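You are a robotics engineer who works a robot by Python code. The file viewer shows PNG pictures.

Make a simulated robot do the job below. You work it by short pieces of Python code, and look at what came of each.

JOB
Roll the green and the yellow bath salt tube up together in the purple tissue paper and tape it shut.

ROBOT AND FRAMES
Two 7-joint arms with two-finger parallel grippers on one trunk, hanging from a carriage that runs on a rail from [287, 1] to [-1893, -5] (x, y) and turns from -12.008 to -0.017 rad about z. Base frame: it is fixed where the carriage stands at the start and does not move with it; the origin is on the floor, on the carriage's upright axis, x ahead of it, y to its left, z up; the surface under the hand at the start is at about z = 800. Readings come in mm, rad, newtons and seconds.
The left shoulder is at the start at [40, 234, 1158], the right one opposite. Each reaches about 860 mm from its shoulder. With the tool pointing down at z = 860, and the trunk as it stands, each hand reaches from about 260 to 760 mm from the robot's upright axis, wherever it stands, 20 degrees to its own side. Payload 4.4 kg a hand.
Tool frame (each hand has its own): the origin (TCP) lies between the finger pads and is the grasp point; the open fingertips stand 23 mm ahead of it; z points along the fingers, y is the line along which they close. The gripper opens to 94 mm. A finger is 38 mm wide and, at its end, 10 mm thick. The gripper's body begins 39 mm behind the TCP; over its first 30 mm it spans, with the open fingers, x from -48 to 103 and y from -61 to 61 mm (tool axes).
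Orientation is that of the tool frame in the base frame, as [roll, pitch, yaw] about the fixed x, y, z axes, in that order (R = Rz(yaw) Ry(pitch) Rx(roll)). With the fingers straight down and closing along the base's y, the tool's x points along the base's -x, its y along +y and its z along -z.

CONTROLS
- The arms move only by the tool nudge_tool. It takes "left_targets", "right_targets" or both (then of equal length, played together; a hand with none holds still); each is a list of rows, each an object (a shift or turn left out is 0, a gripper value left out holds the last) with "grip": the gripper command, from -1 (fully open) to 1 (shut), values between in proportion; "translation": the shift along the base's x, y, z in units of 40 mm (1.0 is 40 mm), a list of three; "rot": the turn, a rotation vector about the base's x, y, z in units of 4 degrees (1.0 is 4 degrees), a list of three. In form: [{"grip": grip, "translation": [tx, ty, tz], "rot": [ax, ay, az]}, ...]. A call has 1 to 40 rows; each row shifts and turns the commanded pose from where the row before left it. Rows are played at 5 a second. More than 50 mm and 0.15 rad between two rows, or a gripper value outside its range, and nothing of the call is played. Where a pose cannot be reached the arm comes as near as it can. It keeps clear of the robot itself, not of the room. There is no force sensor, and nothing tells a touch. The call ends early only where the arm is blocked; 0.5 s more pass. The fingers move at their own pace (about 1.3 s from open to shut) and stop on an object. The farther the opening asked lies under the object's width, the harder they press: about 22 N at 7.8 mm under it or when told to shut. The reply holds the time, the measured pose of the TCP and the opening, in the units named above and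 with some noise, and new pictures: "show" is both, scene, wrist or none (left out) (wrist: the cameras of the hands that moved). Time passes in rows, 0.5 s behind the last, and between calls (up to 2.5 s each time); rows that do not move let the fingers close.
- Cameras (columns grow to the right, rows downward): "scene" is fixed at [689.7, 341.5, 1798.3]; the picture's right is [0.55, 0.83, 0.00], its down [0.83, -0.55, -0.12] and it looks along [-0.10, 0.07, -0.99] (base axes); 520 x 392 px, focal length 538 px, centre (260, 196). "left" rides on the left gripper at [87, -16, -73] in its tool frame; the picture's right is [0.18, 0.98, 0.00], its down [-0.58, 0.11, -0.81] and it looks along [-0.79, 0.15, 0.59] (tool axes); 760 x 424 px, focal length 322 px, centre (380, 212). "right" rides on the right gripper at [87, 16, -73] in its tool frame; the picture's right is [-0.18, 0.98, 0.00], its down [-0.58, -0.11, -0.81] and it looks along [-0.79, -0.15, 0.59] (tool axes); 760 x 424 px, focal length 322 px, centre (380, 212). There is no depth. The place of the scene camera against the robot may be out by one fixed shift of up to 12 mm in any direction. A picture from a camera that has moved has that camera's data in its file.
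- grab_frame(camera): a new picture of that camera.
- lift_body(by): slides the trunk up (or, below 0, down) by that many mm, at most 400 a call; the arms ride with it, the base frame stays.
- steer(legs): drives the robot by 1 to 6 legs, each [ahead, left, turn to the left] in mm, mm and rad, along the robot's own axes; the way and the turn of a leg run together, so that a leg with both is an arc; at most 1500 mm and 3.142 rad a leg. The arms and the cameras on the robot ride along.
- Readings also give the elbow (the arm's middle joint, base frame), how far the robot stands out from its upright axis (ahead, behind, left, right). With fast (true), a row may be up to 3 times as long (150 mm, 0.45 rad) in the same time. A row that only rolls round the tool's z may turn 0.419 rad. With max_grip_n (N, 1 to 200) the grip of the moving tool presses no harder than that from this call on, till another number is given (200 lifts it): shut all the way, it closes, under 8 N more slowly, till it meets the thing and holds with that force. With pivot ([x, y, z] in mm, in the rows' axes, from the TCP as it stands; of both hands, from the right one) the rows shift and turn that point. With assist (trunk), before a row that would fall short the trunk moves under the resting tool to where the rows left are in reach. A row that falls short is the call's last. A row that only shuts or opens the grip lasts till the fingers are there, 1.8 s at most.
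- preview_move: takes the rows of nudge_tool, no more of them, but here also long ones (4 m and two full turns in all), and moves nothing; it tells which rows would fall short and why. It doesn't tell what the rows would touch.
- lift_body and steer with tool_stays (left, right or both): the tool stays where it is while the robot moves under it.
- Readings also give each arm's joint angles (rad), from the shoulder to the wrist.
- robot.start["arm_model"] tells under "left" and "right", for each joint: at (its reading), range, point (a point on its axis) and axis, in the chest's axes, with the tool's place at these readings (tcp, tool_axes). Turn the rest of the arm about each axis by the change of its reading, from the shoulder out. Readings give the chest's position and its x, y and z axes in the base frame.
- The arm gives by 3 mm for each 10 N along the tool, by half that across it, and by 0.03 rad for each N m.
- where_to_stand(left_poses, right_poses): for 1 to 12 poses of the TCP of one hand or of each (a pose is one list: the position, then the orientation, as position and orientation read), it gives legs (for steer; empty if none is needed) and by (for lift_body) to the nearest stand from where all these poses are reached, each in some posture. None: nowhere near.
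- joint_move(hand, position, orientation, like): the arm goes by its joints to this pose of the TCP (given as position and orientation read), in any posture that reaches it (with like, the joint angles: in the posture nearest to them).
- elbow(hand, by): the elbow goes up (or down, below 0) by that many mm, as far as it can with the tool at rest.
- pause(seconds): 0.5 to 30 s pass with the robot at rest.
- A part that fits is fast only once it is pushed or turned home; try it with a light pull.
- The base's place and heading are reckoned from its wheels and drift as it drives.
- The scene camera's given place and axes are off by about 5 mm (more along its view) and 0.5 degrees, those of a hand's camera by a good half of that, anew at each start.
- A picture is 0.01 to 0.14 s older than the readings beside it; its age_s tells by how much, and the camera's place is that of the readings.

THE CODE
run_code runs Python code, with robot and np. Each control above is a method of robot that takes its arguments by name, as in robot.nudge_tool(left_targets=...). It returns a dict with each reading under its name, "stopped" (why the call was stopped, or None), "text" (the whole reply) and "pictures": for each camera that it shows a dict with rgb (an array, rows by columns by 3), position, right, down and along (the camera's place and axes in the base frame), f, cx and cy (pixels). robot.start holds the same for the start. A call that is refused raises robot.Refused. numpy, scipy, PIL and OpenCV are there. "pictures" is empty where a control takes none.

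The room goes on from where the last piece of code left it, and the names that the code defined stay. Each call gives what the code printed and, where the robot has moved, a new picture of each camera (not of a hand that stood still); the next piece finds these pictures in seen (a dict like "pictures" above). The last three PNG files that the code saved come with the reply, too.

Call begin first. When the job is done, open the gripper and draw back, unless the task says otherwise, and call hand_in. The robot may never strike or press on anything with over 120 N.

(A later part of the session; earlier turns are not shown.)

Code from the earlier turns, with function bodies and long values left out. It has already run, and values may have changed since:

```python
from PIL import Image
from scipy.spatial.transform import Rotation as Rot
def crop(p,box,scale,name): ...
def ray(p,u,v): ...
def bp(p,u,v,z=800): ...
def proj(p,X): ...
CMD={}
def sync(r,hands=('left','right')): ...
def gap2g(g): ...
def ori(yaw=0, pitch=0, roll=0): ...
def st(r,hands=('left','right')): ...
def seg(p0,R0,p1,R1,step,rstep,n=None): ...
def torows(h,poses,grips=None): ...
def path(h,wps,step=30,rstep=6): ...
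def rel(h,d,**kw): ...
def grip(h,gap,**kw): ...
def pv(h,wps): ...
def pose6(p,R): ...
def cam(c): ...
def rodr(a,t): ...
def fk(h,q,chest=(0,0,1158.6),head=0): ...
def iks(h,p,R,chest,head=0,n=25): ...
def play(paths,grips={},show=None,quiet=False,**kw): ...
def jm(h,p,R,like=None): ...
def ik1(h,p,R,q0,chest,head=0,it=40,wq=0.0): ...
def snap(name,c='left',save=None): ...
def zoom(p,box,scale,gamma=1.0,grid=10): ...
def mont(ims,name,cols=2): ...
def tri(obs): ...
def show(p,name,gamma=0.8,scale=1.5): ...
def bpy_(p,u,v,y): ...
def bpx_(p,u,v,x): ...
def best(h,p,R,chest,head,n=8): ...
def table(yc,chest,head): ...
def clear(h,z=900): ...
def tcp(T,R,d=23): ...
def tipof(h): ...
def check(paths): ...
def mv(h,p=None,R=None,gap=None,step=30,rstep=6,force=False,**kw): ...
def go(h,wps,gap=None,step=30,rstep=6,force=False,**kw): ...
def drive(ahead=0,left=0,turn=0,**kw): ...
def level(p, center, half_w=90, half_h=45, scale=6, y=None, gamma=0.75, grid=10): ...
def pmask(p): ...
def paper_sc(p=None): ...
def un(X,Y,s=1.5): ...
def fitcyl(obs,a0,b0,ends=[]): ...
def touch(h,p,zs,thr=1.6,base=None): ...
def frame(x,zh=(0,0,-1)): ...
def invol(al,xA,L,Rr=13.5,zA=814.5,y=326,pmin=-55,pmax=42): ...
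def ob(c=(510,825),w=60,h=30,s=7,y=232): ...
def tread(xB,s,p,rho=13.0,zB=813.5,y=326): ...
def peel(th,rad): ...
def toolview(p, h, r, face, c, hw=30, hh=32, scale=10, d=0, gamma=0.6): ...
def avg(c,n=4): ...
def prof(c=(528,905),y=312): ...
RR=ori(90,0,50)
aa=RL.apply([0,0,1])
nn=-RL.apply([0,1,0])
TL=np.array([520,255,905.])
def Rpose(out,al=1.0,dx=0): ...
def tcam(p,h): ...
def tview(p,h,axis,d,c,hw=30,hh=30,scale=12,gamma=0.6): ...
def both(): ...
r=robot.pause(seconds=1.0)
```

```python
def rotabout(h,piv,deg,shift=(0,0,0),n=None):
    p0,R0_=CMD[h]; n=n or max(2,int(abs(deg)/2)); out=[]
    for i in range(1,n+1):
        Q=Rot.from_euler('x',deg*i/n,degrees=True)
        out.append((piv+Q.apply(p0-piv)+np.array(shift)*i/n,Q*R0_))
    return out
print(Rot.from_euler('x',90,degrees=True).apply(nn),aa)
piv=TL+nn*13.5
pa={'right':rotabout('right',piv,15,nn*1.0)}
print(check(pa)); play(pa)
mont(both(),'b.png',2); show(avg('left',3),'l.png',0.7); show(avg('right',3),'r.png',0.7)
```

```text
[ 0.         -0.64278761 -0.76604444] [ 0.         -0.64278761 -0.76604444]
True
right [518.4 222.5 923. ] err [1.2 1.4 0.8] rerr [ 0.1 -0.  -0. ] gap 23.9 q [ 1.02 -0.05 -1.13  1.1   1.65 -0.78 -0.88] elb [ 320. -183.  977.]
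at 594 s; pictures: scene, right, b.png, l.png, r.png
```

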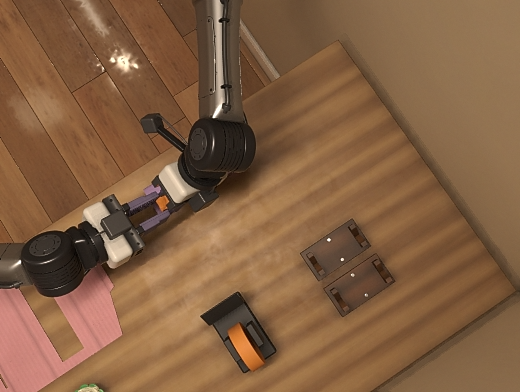

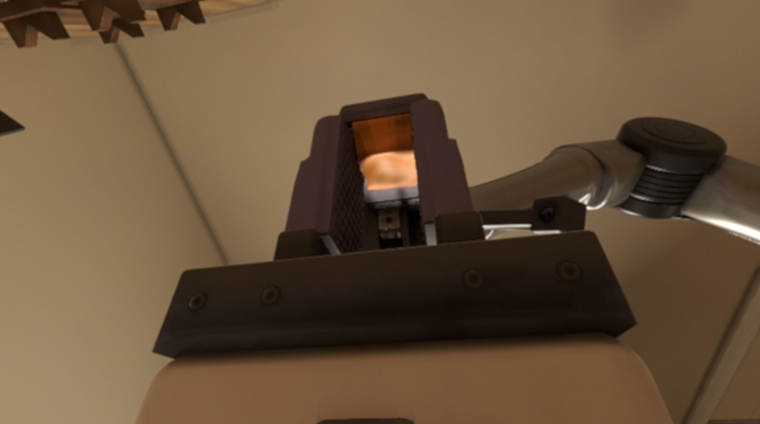

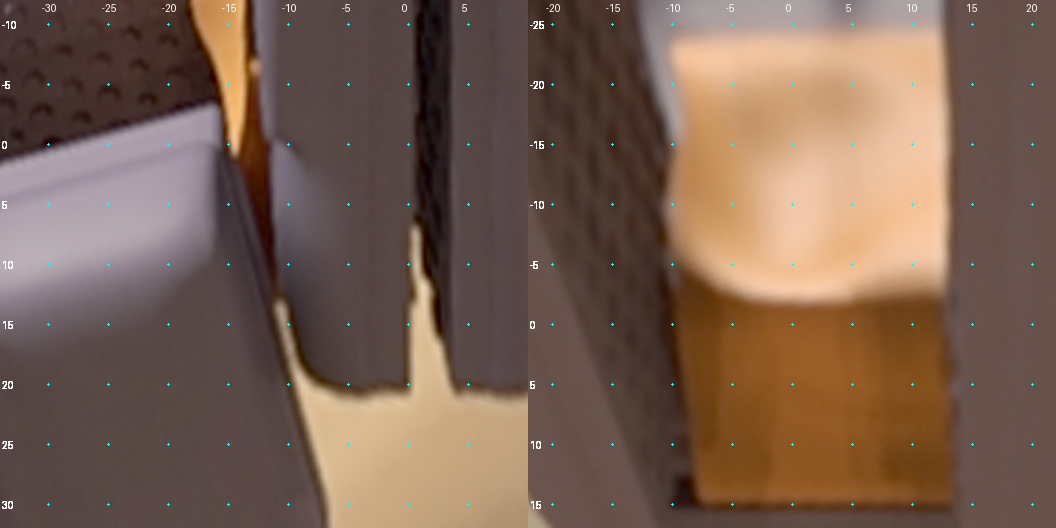

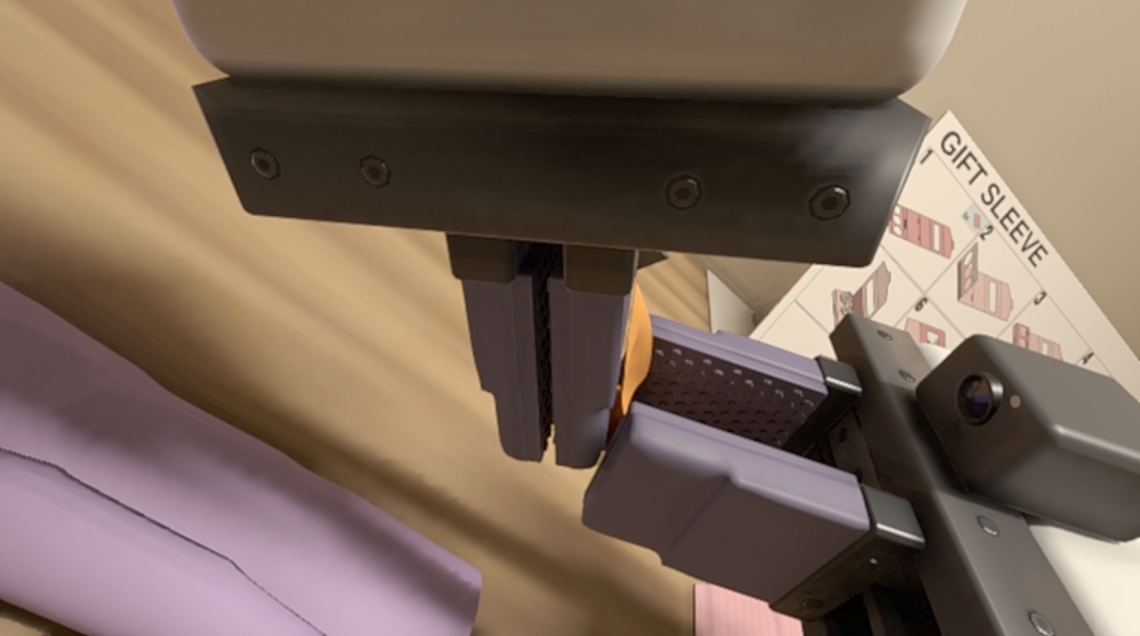

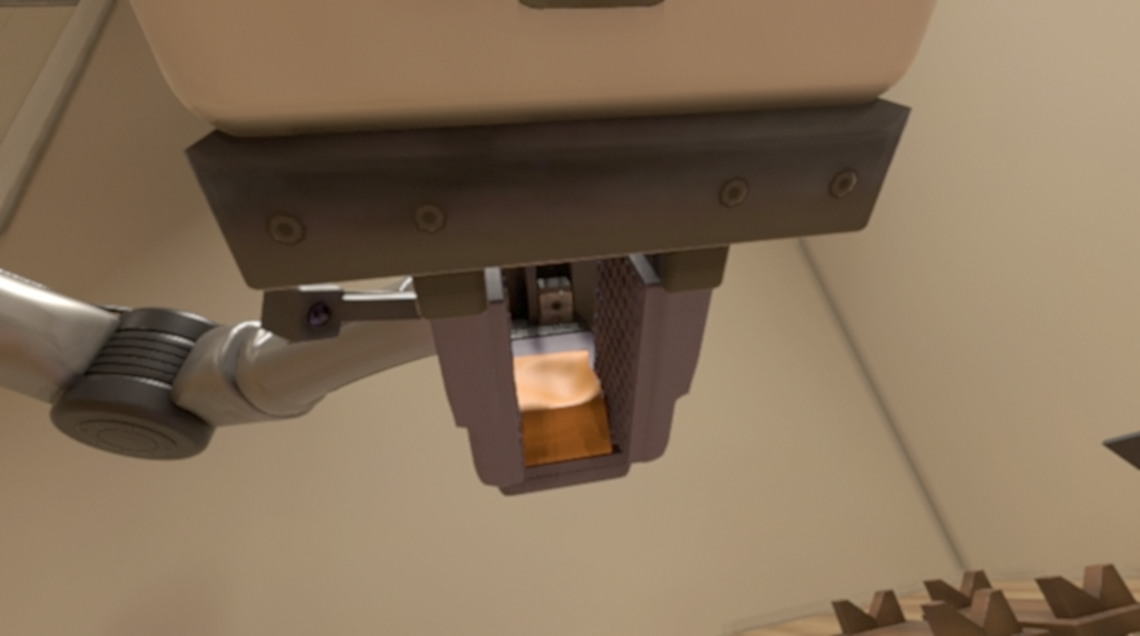

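```python
def crop(p,box,scale=6,gamma=0.7):
    a=(255*(p['rgb']/255.)**gamma).astype(np.uint8); im=Image.fromarray(a).rotate(180)
    b=[int(v/1.5) for v in box]; im=im.crop(b); return im.resize((im.width*scale,im.height*scale),Image.BICUBIC)
pl=avg('left',6); pr=avg('right',6)
mont([crop(pl,(540,250,740,500)),crop(pr,(460,270,680,510))],'b.png',2)
```

```text
at 594 s; pictures: b.png
```

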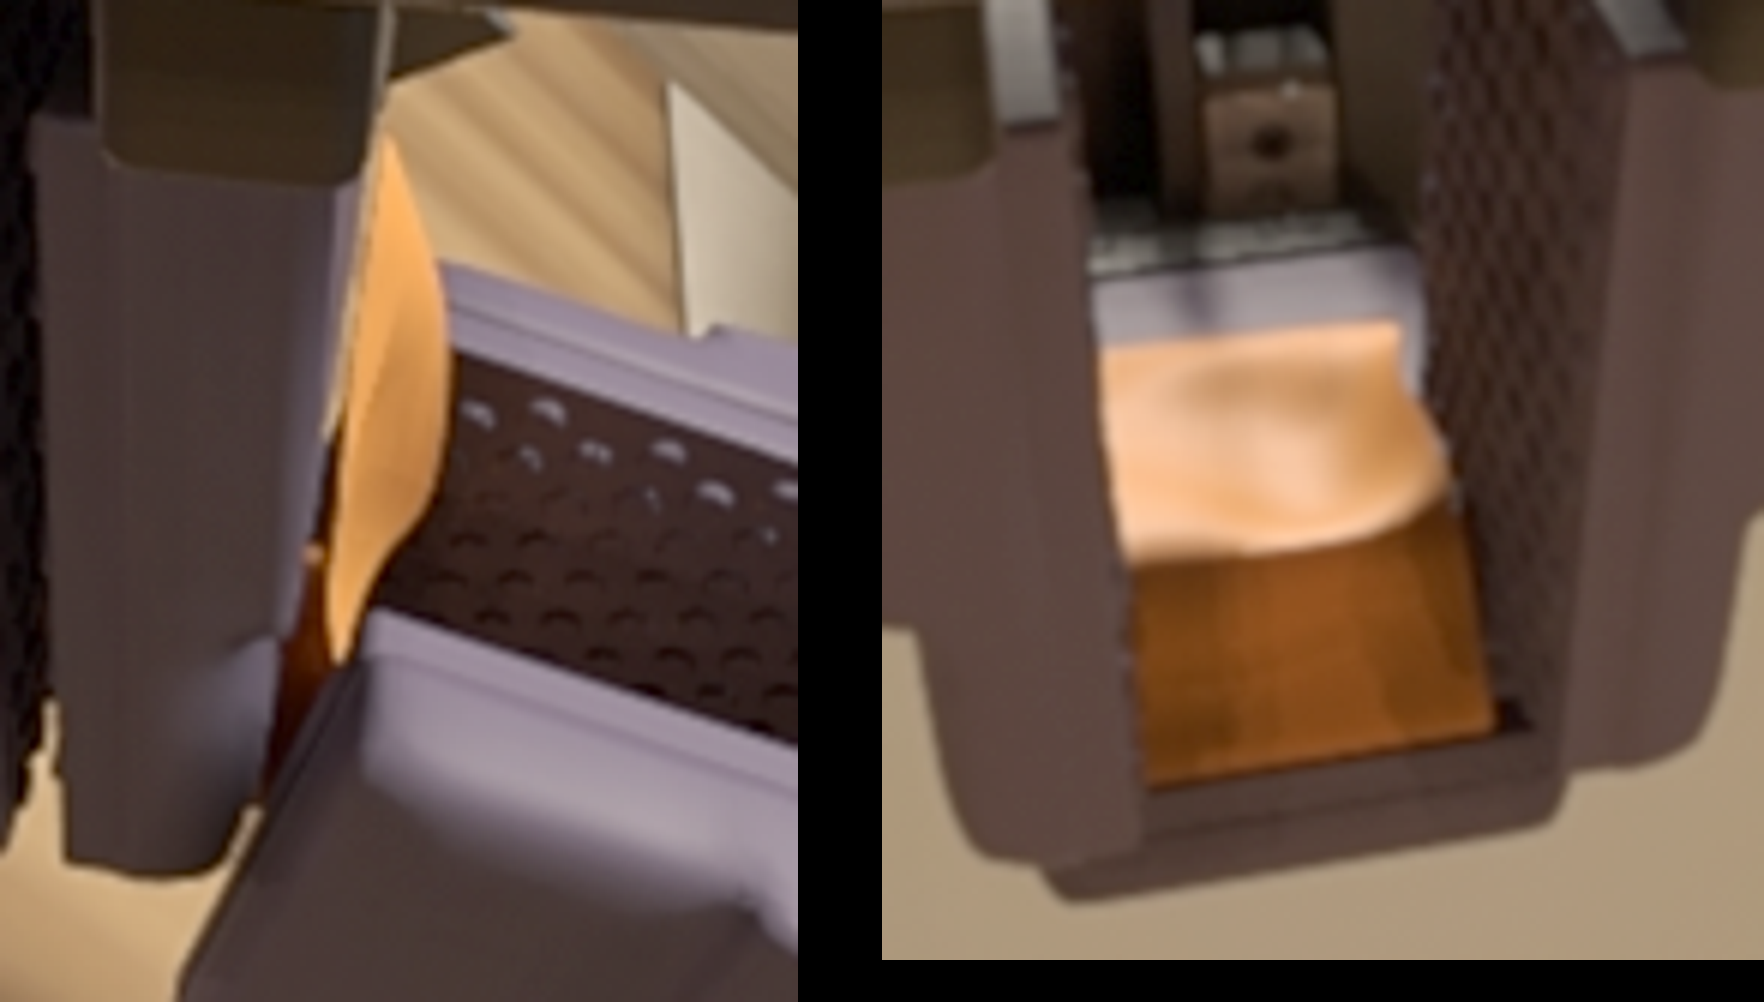

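```python
def look2(f='b.png'):
    pl=avg('left',4); pr=avg('right',4)
    mont([crop(pl,(520,230,760,520),5),crop(pr,(440,250,700,540),5)],f,2)
pa={'right':rotabout('right',piv,12)}
print(check(pa)); play(pa)
look2()
```

```text
True
right [517.6 220.8 918.3] err [0.4 1.  1.2] rerr [ 0.1 -0.1 -0.2] gap 23.8 q [ 0.9  -0.08 -0.99  1.07  1.78 -0.76 -1.15] elb [ 296. -176.  943.]
at 595 s; pictures: scene, right, b.png
```

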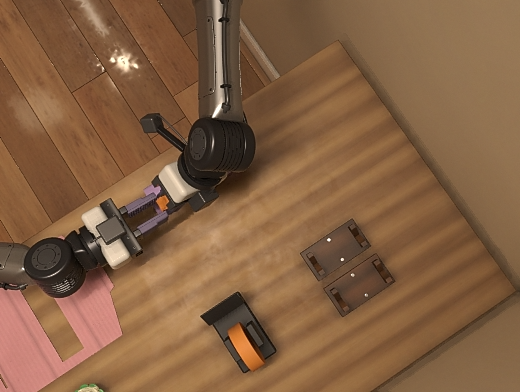

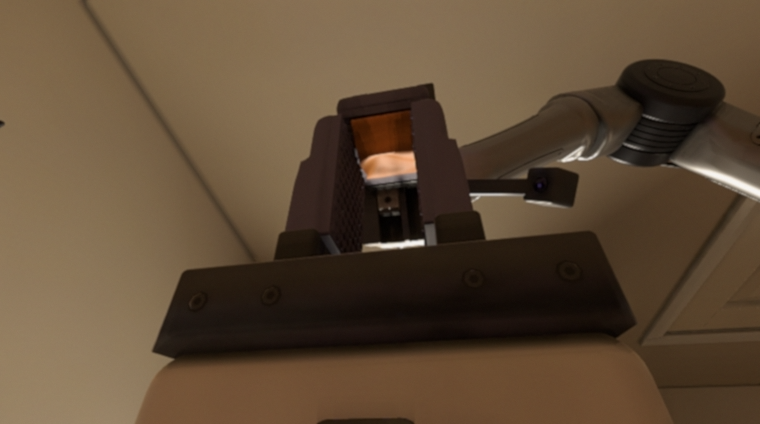

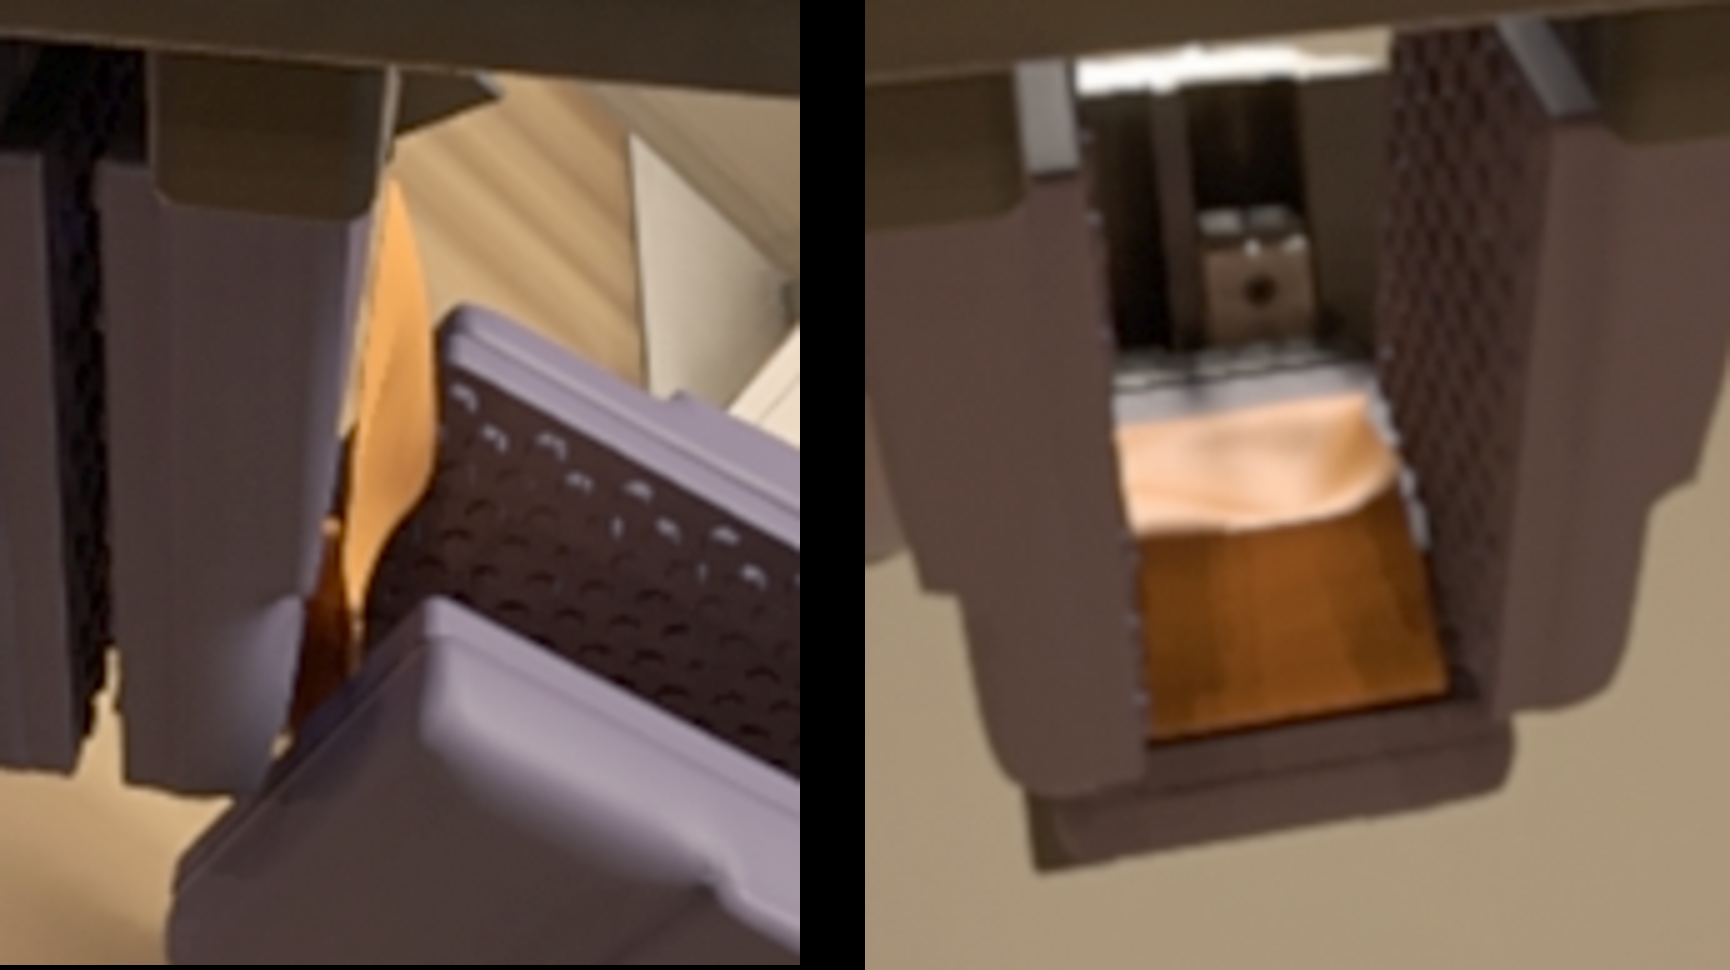

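```python
grip('right',34,max_grip_n=3)
p0,R0_=CMD['right']
mv('right',p0-15*R0_.apply([0,0,1]),R0_,step=5)
look2()
```

```text
right [518.  222.4 917. ] err [ 0.8  2.6 -0.1] rerr [ 0.  -0.1 -0.1] gap 33.6 q [ 0.89 -0.08 -0.99  1.07  1.78 -0.76 -1.15] elb [ 299. -176.  939.]
right [517.2 207.8 920.7] err [0.  2.6 0.2] rerr [ 0.  -0.1 -0.1] gap 33.9 q [ 0.9  -0.03 -1.    1.12  1.8  -0.75 -1.12] elb [ 300. -195.  941.]
at 597 s; pictures: scene, right, b.png
```

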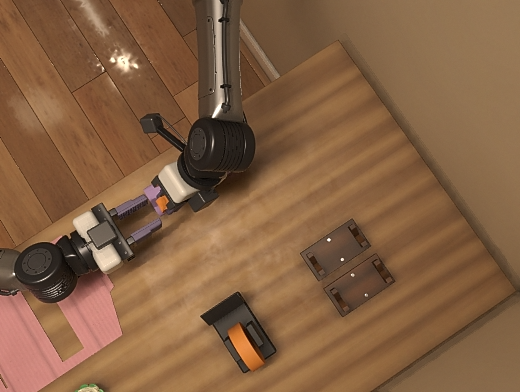

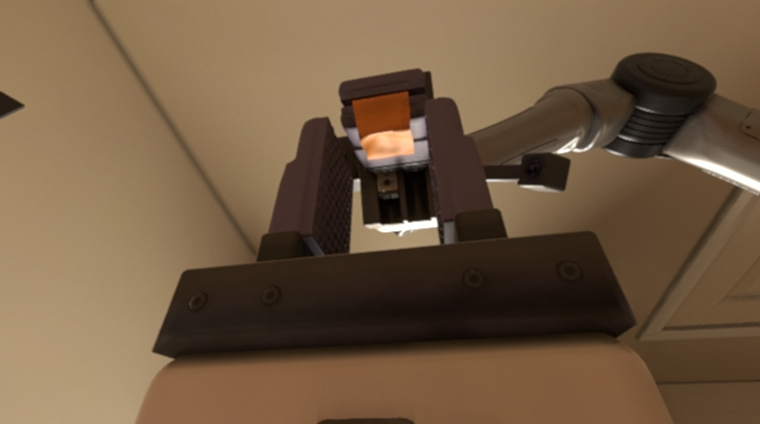

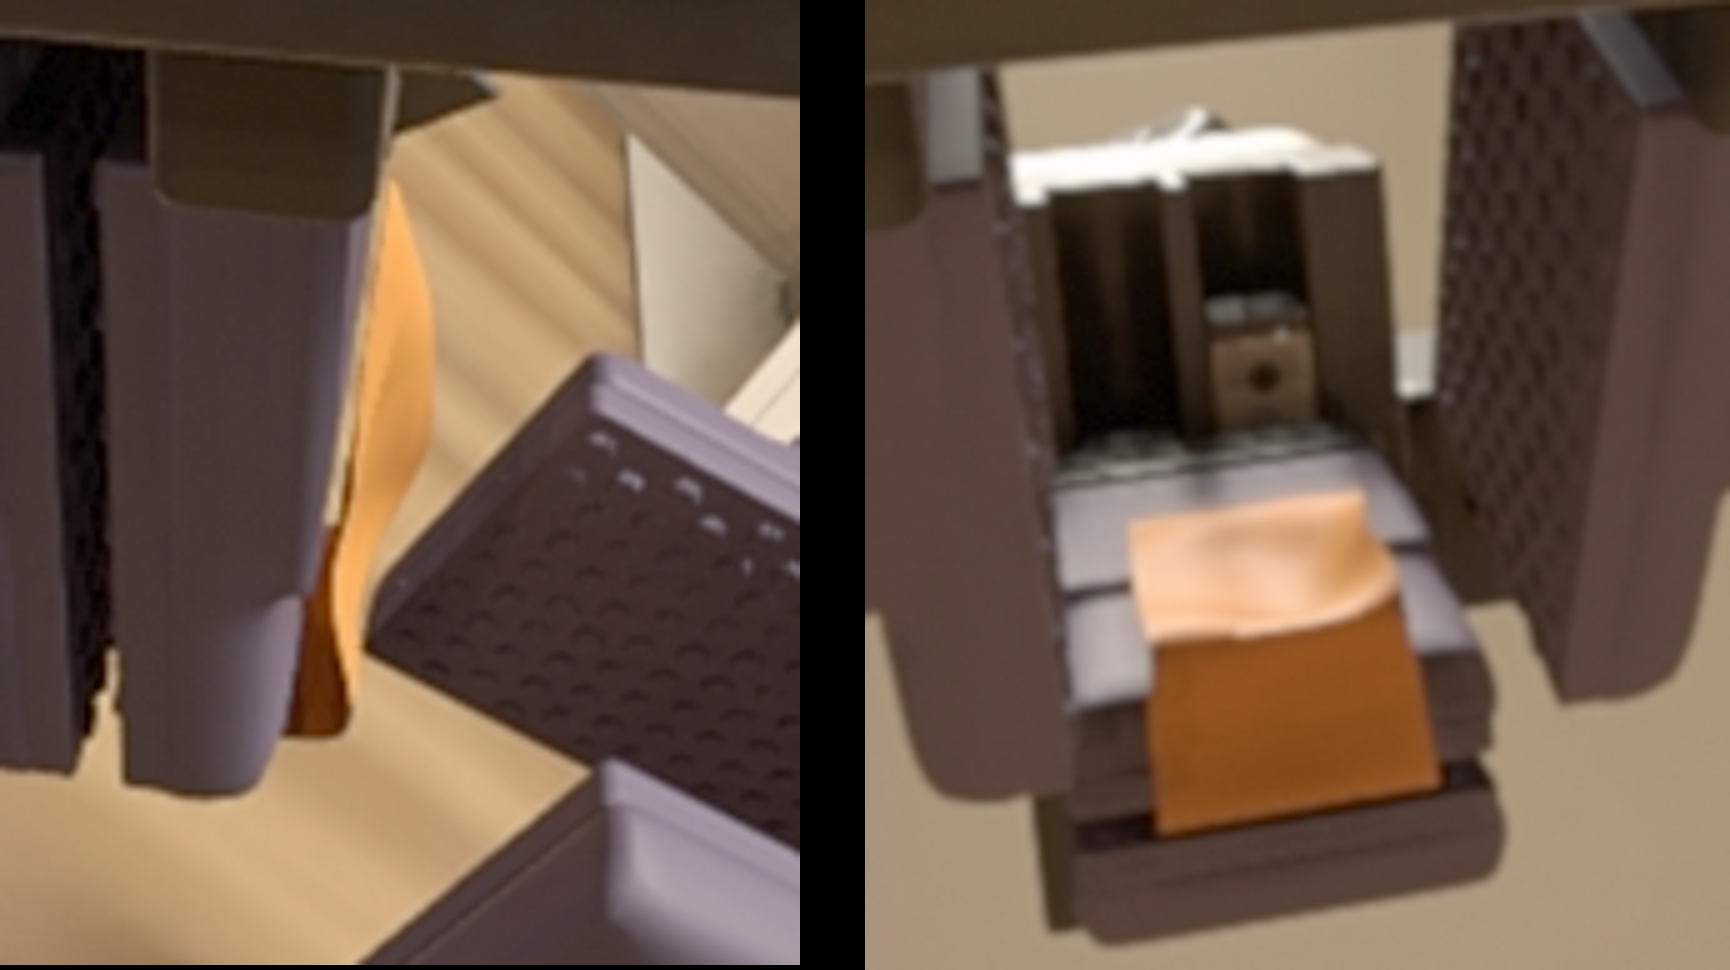

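```python
print([ (j['range']) for j in robot.start['arm_model']['right']['joints']] if 'joints' in robot.start['arm_model']['right'] else robot.start['arm_model']['right'])
for yw in (0,180):
    Rs=ori(yw,0,50)
    w=[(tcp(TL+nn*45+aa*0,RR),RR),(tcp(TL+nn*45+aa*0,ori((90+yw)/2,0,50)),ori((90+yw)/2,0,50)),(tcp(TL+nn*45-aa*10,Rs),Rs),(tcp(TL+nn*25-aa*15,Rs),Rs)]
    print(yw,check({'right':path('right',w,30,6)}))
```

```text
{'at': [1.66696, 0.11519, -1.4851, 1.40272, -1.49208, 1.68162, -1.84569], 'range': [[-1.15192, 2.96706], [-0.40143, 2.56563], [-2.56563, 2.56563], [0.03491, 2.51327], [-2.86234, 2.86234], [-2.00713, 2.00713], [-3.00197, 3.00197]], 'point': [[40.0, -161.4, 0.0], [40.0, -234.3, 0.0], [151.1, -247.3, 10.7], [413.6, -246.4, 38.7], [471.6, -155.5, 52.7], [531.3, 56.2, 77.2], [531.3, 56.2, 22.2]], 'axis': [[0.0, -1.0, 0.0], [0.096, 0.0, -0.9954], [0.9888, -0.1149, 0.0953], [-0.1054, -0.085, 0.9908], [0.2696, 0.9566, 0.1107], [-0.9625, 0.2712, 0.0002], [-0.0002, 0.0001, -1.0]], 'slides': [False, False, False, False, False, False, False], 'tcp': [531.3, 56.2, -84.8], 'tool_axes': [[-1.0, -0.0002, 0.0002], [-0.0002, 1.0, 0.0001], [-0.0002, 0.0001, -1.0]]}
0 True
180 True
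at 597 s; pictures: scene
```

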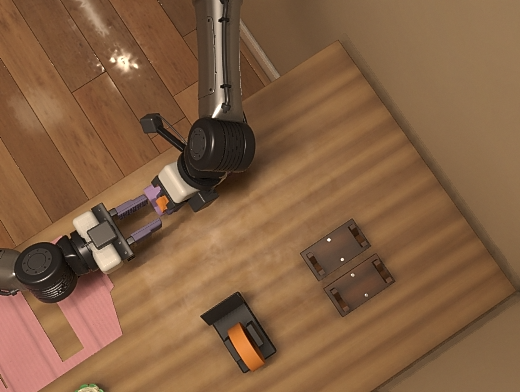

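```python
Rs=ori(180,0,50)
def Spose(out,al,dx=0,gap=46,R=None):
    # upper pad edge of R at nn=out, aa=al from L tip
    R=Rs if R is None else R
    return tcp(TL+nn*out+aa*al+R.apply([0,gap/2,0])+[dx,0,0],R)
w=[(tcp(TL+nn*45+aa*0,RR),RR),(tcp(TL+nn*45,ori(135,0,50)),ori(135,0,50)),(tcp(TL+nn*45-aa*5,Rs),Rs),(Spose(32,-36,-2),Rs)]
pa={'right':path('right',w,15,6)}
print(check(pa)); play(pa,{'right':gap2g(46)})
show(avg('left',3),'l.png',0.7); show(avg('right',3),'r.png',0.7)
```

```text
True
right [517.6 223.6 949.4] err [-0.4  2.4 -0.9] rerr [0.2 0.2 0.1] gap 45.8 q [ 1.2  -0.07 -1.26  1.11  1.56 -0.92 -2.18] elb [ 345. -177. 1033.]
at 602 s; pictures: scene, right, l.png, r.png
```

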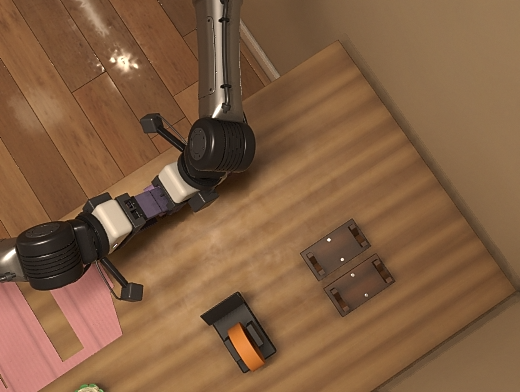

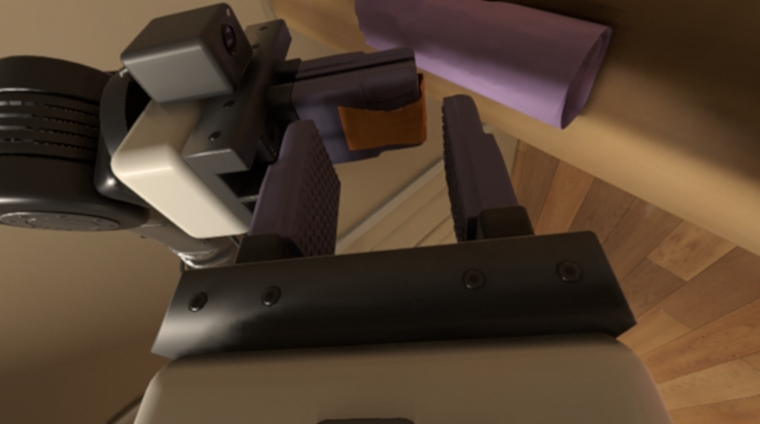

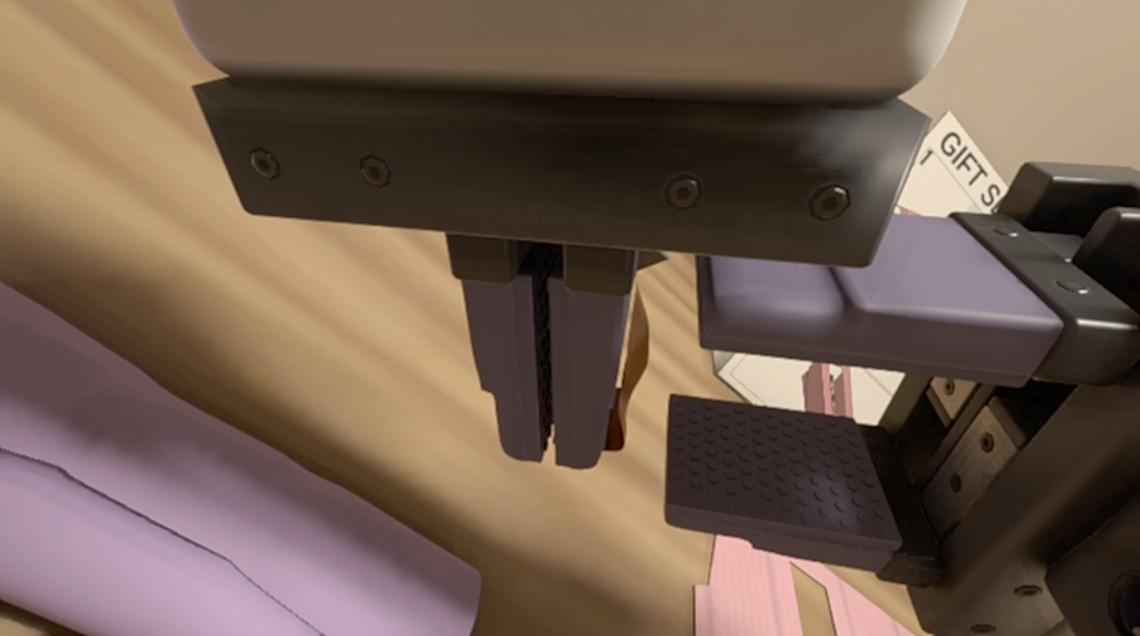

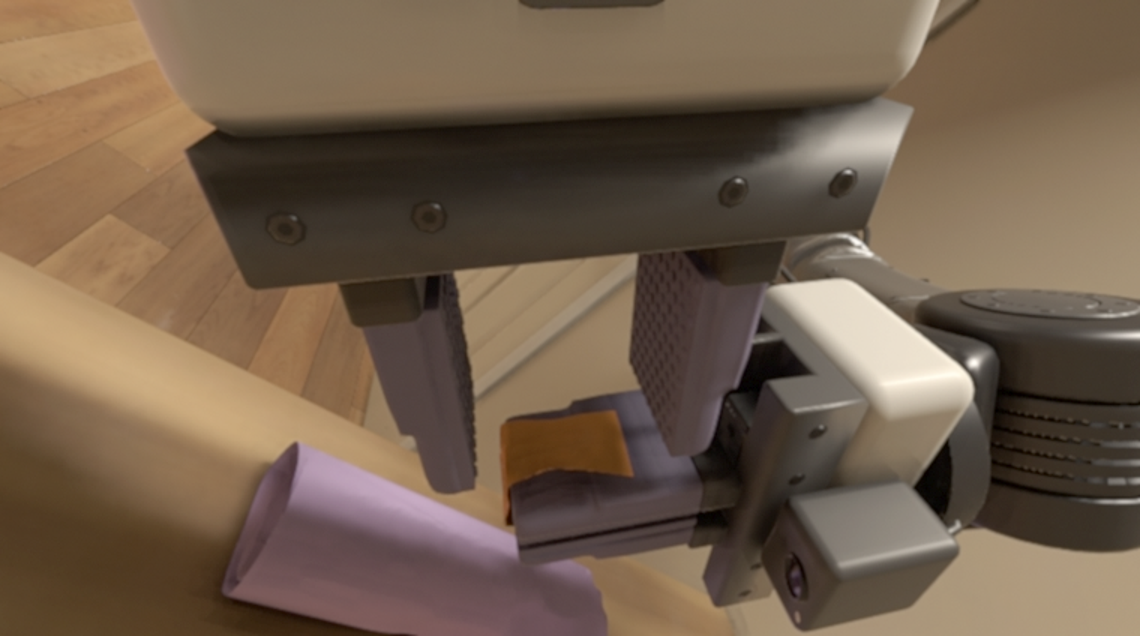

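```python
pl=avg('left',5); pr=avg('right',5)
mont([tview(pl,'left','x',18,(-20,3),25,30,10),tview(pl,'left','x',-10,(-20,3),25,30,10),tview(pr,'right','z',41,(-5,0),35,30,10)],'b.png',3)
```

```text
at 602 s; pictures: none, as the robot has not moved
```

```python
mont([tview(pl,'left','x',18,(-20,3),25,30,10),tview(pl,'left','x',-10,(-20,3),25,30,10),tview(pr,'right','z',41,(-5,0),35,30,10)],'c1.png',3)
import os; print(os.getcwd(),os.path.getmtime('c1.png'),os.path.getmtime('b.png'))
```

```text
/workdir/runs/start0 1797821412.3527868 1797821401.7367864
at 602 s; pictures: none, as the robot has not moved
```

```python
mont([tview(pl,'left','x',18,(-20,3),25,30,9),tview(pl,'left','x',-10,(-20,3),25,30,9),tview(pr,'right','z',41,(-5,0),30,30,9)],'b.png',3)
```

```text
at 602 s; pictures: b.png
```

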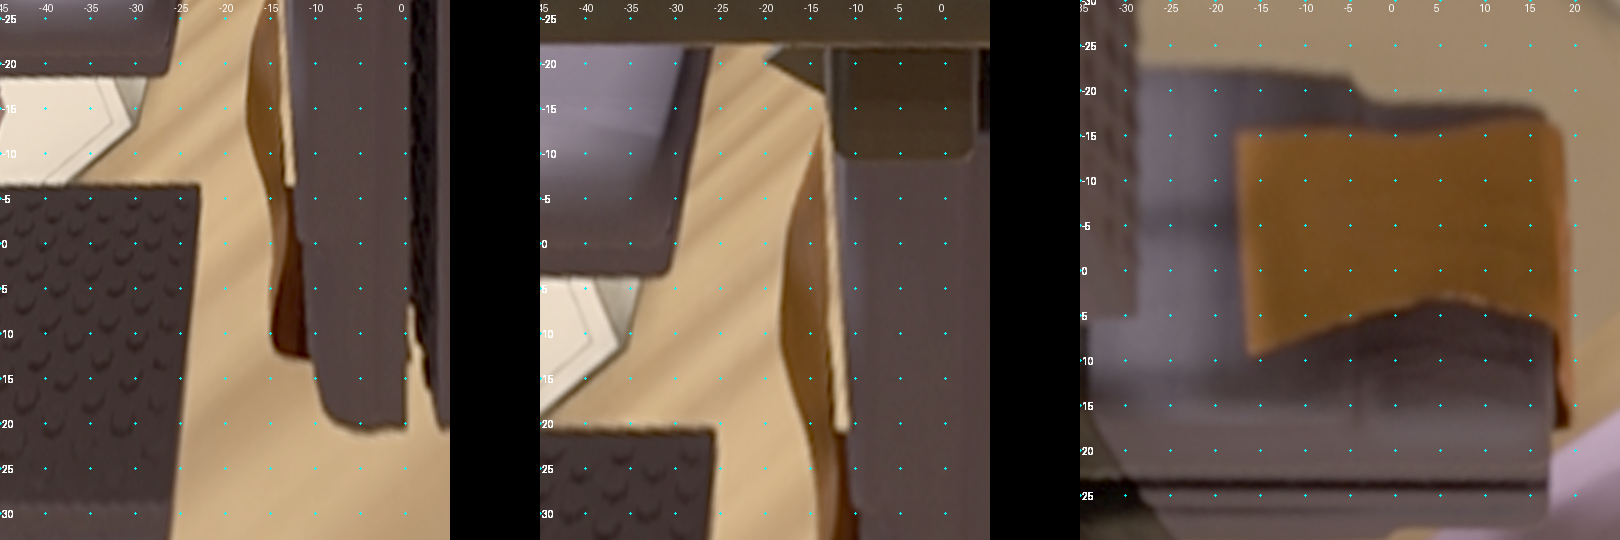

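```python
mv('right',Spose(21.5,-34.5,-2),Rs,step=3)
def look3(f='b.png'):
    pl=avg('left',4); pr=avg('right',4)
    mont([crop(pl,(500,220,780,560),4),crop(pr,(420,260,760,600),4)],f,2)
look3()
```

```text
right [519.  231.4 941.8] err [ 1.   3.1 -0.6] rerr [ 0.3  0.3 -0.1] gap 45.8 q [ 1.19 -0.09 -1.27  1.07  1.55 -0.91 -2.2 ] elb [ 346. -169. 1028.]
at 603 s; pictures: scene, right, b.png
```

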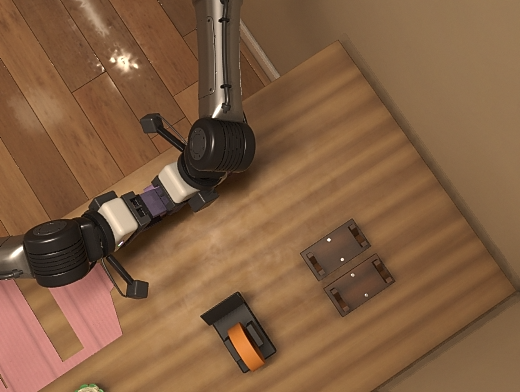

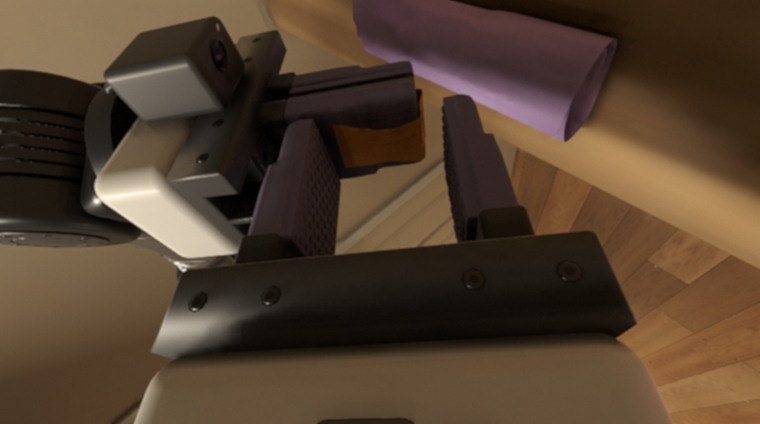

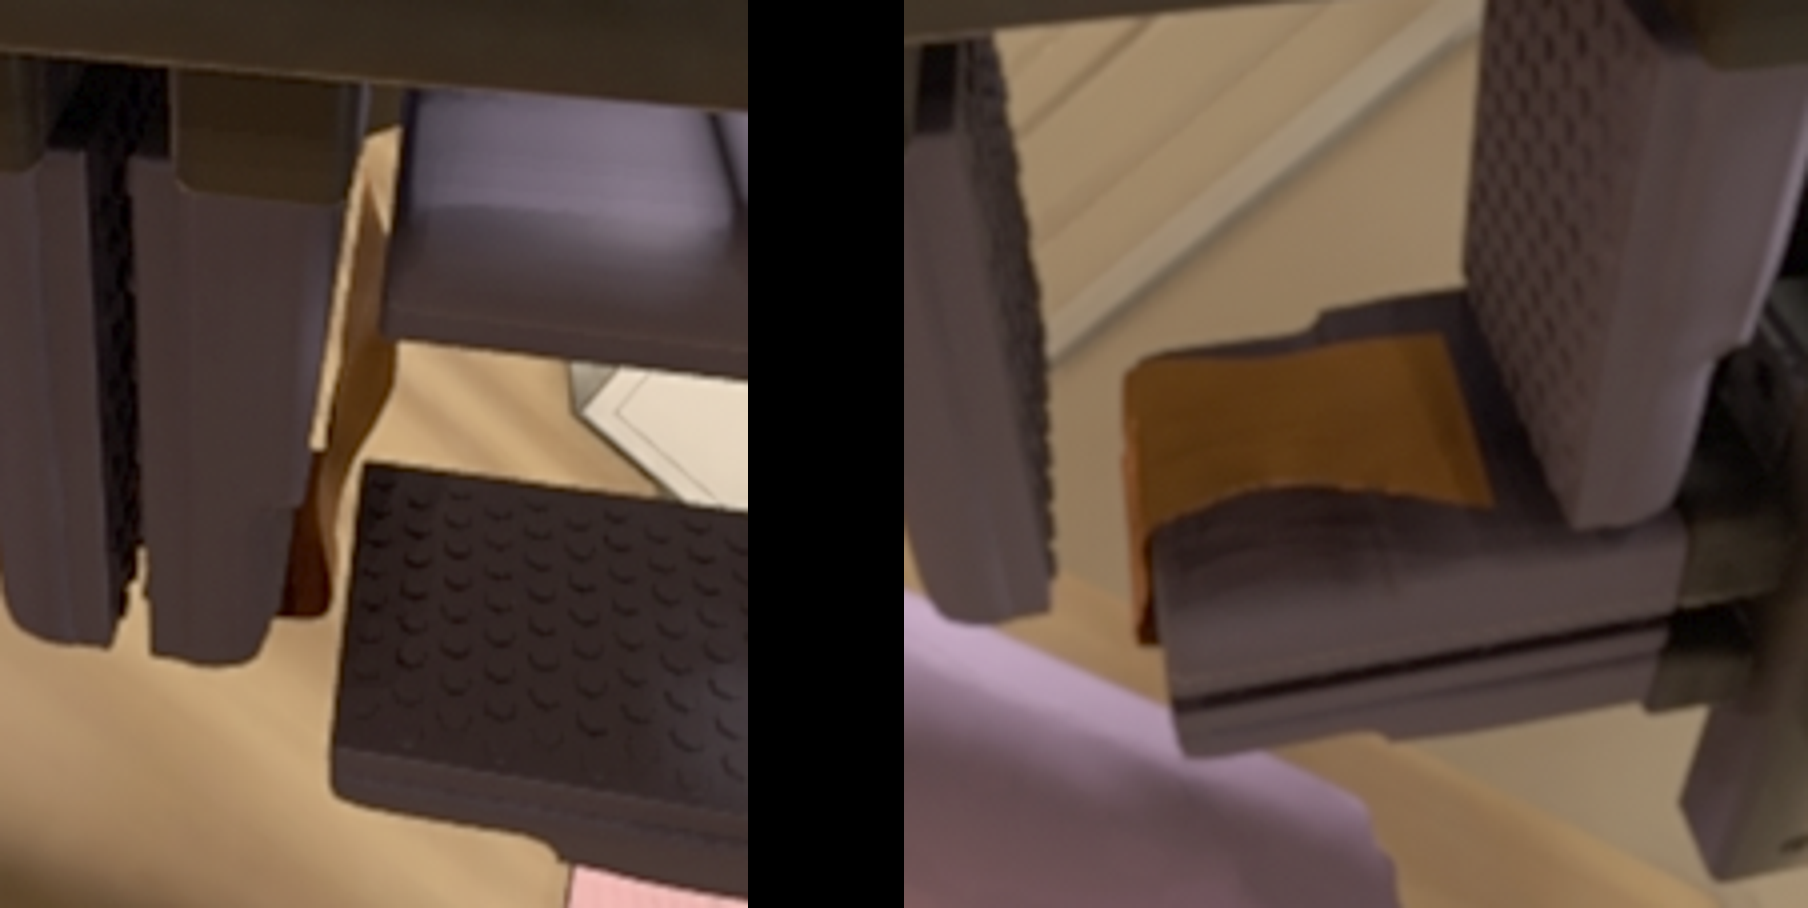

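```python
mv('right',Spose(17.3,-34.5,-2),Rs,step=1.5)
look3('a.png')
mv('right',Spose(16.6,-28.5,-2),Rs,step=1.5)
look3()
```

```text
right [519.8 232.7 940.1] err [1.8 1.2 0.4] rerr [0.3 0.2 0.1] gap 45.8 q [ 1.19 -0.1  -1.27  1.06  1.55 -0.91 -2.2 ] elb [ 344. -166. 1028.]
right [519.1 230.3 934.9] err [1.1 2.1 0.2] rerr [0.3 0.2 0.1] gap 46.2 q [ 1.18 -0.09 -1.26  1.07  1.55 -0.9  -2.21] elb [ 342. -167. 1026.]
at 606 s; pictures: scene, right, a.png, b.png
```

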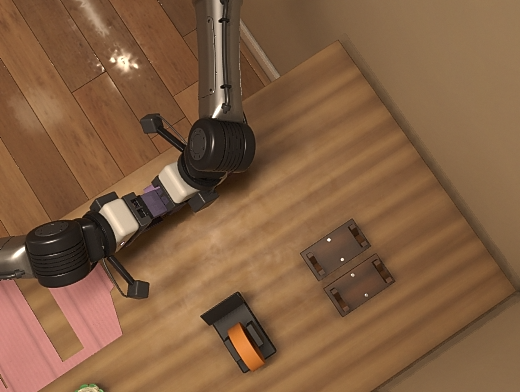

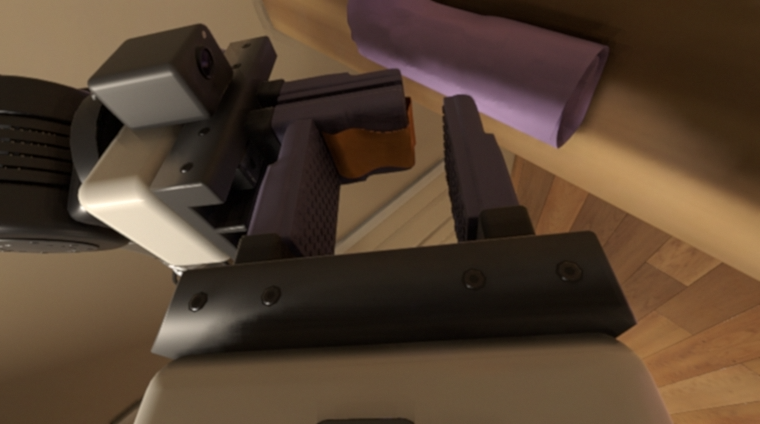

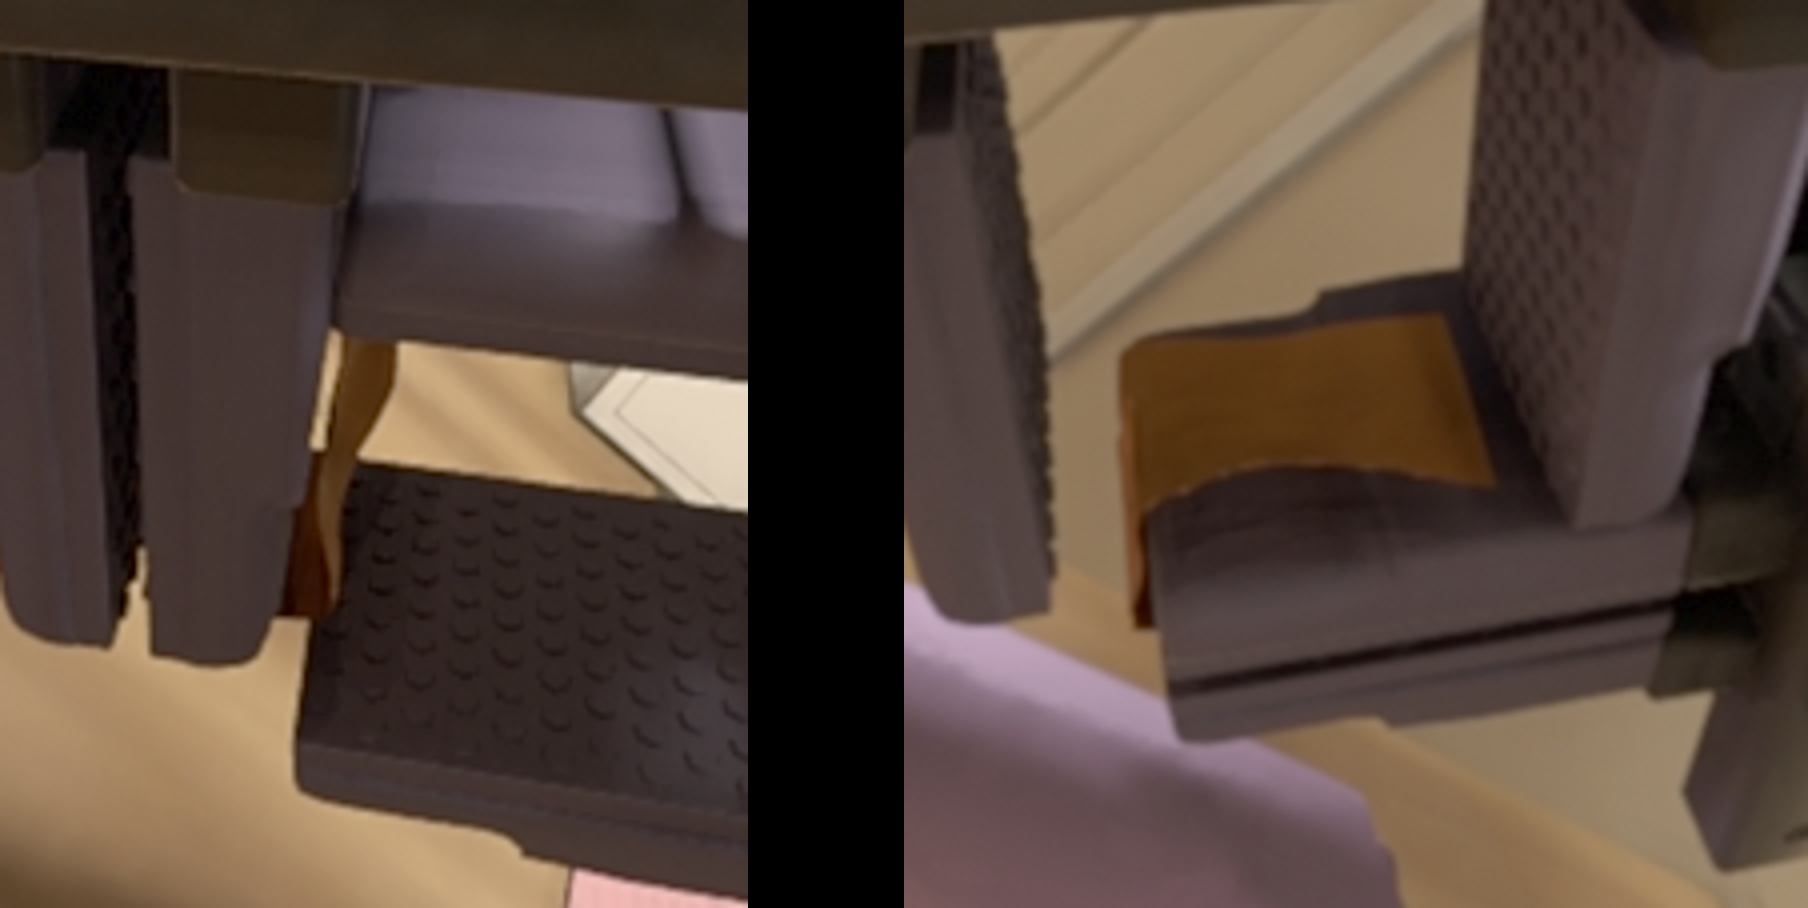

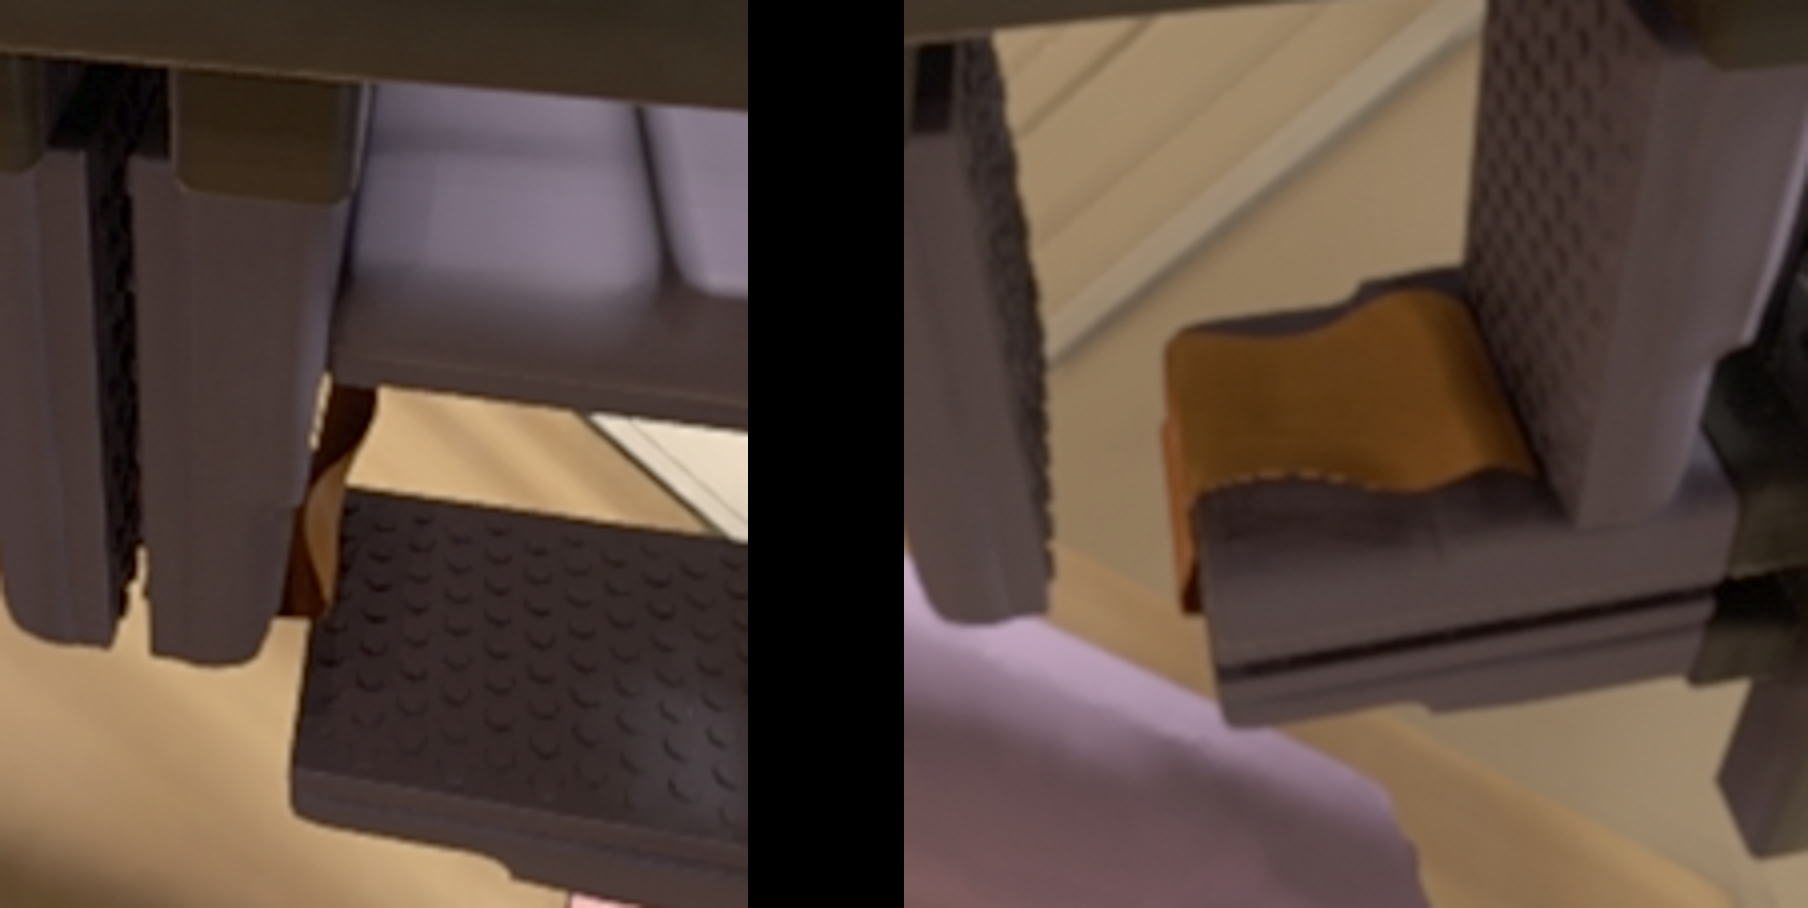

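```python
mv('right',Spose(16.2,-24.5,-2),Rs,step=1.0)
look3()
```

```text
right [519.  227.6 933.1] err [1.  1.7 1.8] rerr [0.3 0.2 0.1] gap 46.1 q [ 1.18 -0.08 -1.26  1.07  1.55 -0.9  -2.22] elb [ 341. -173. 1025.]
at 607 s; pictures: scene, right, b.png
```

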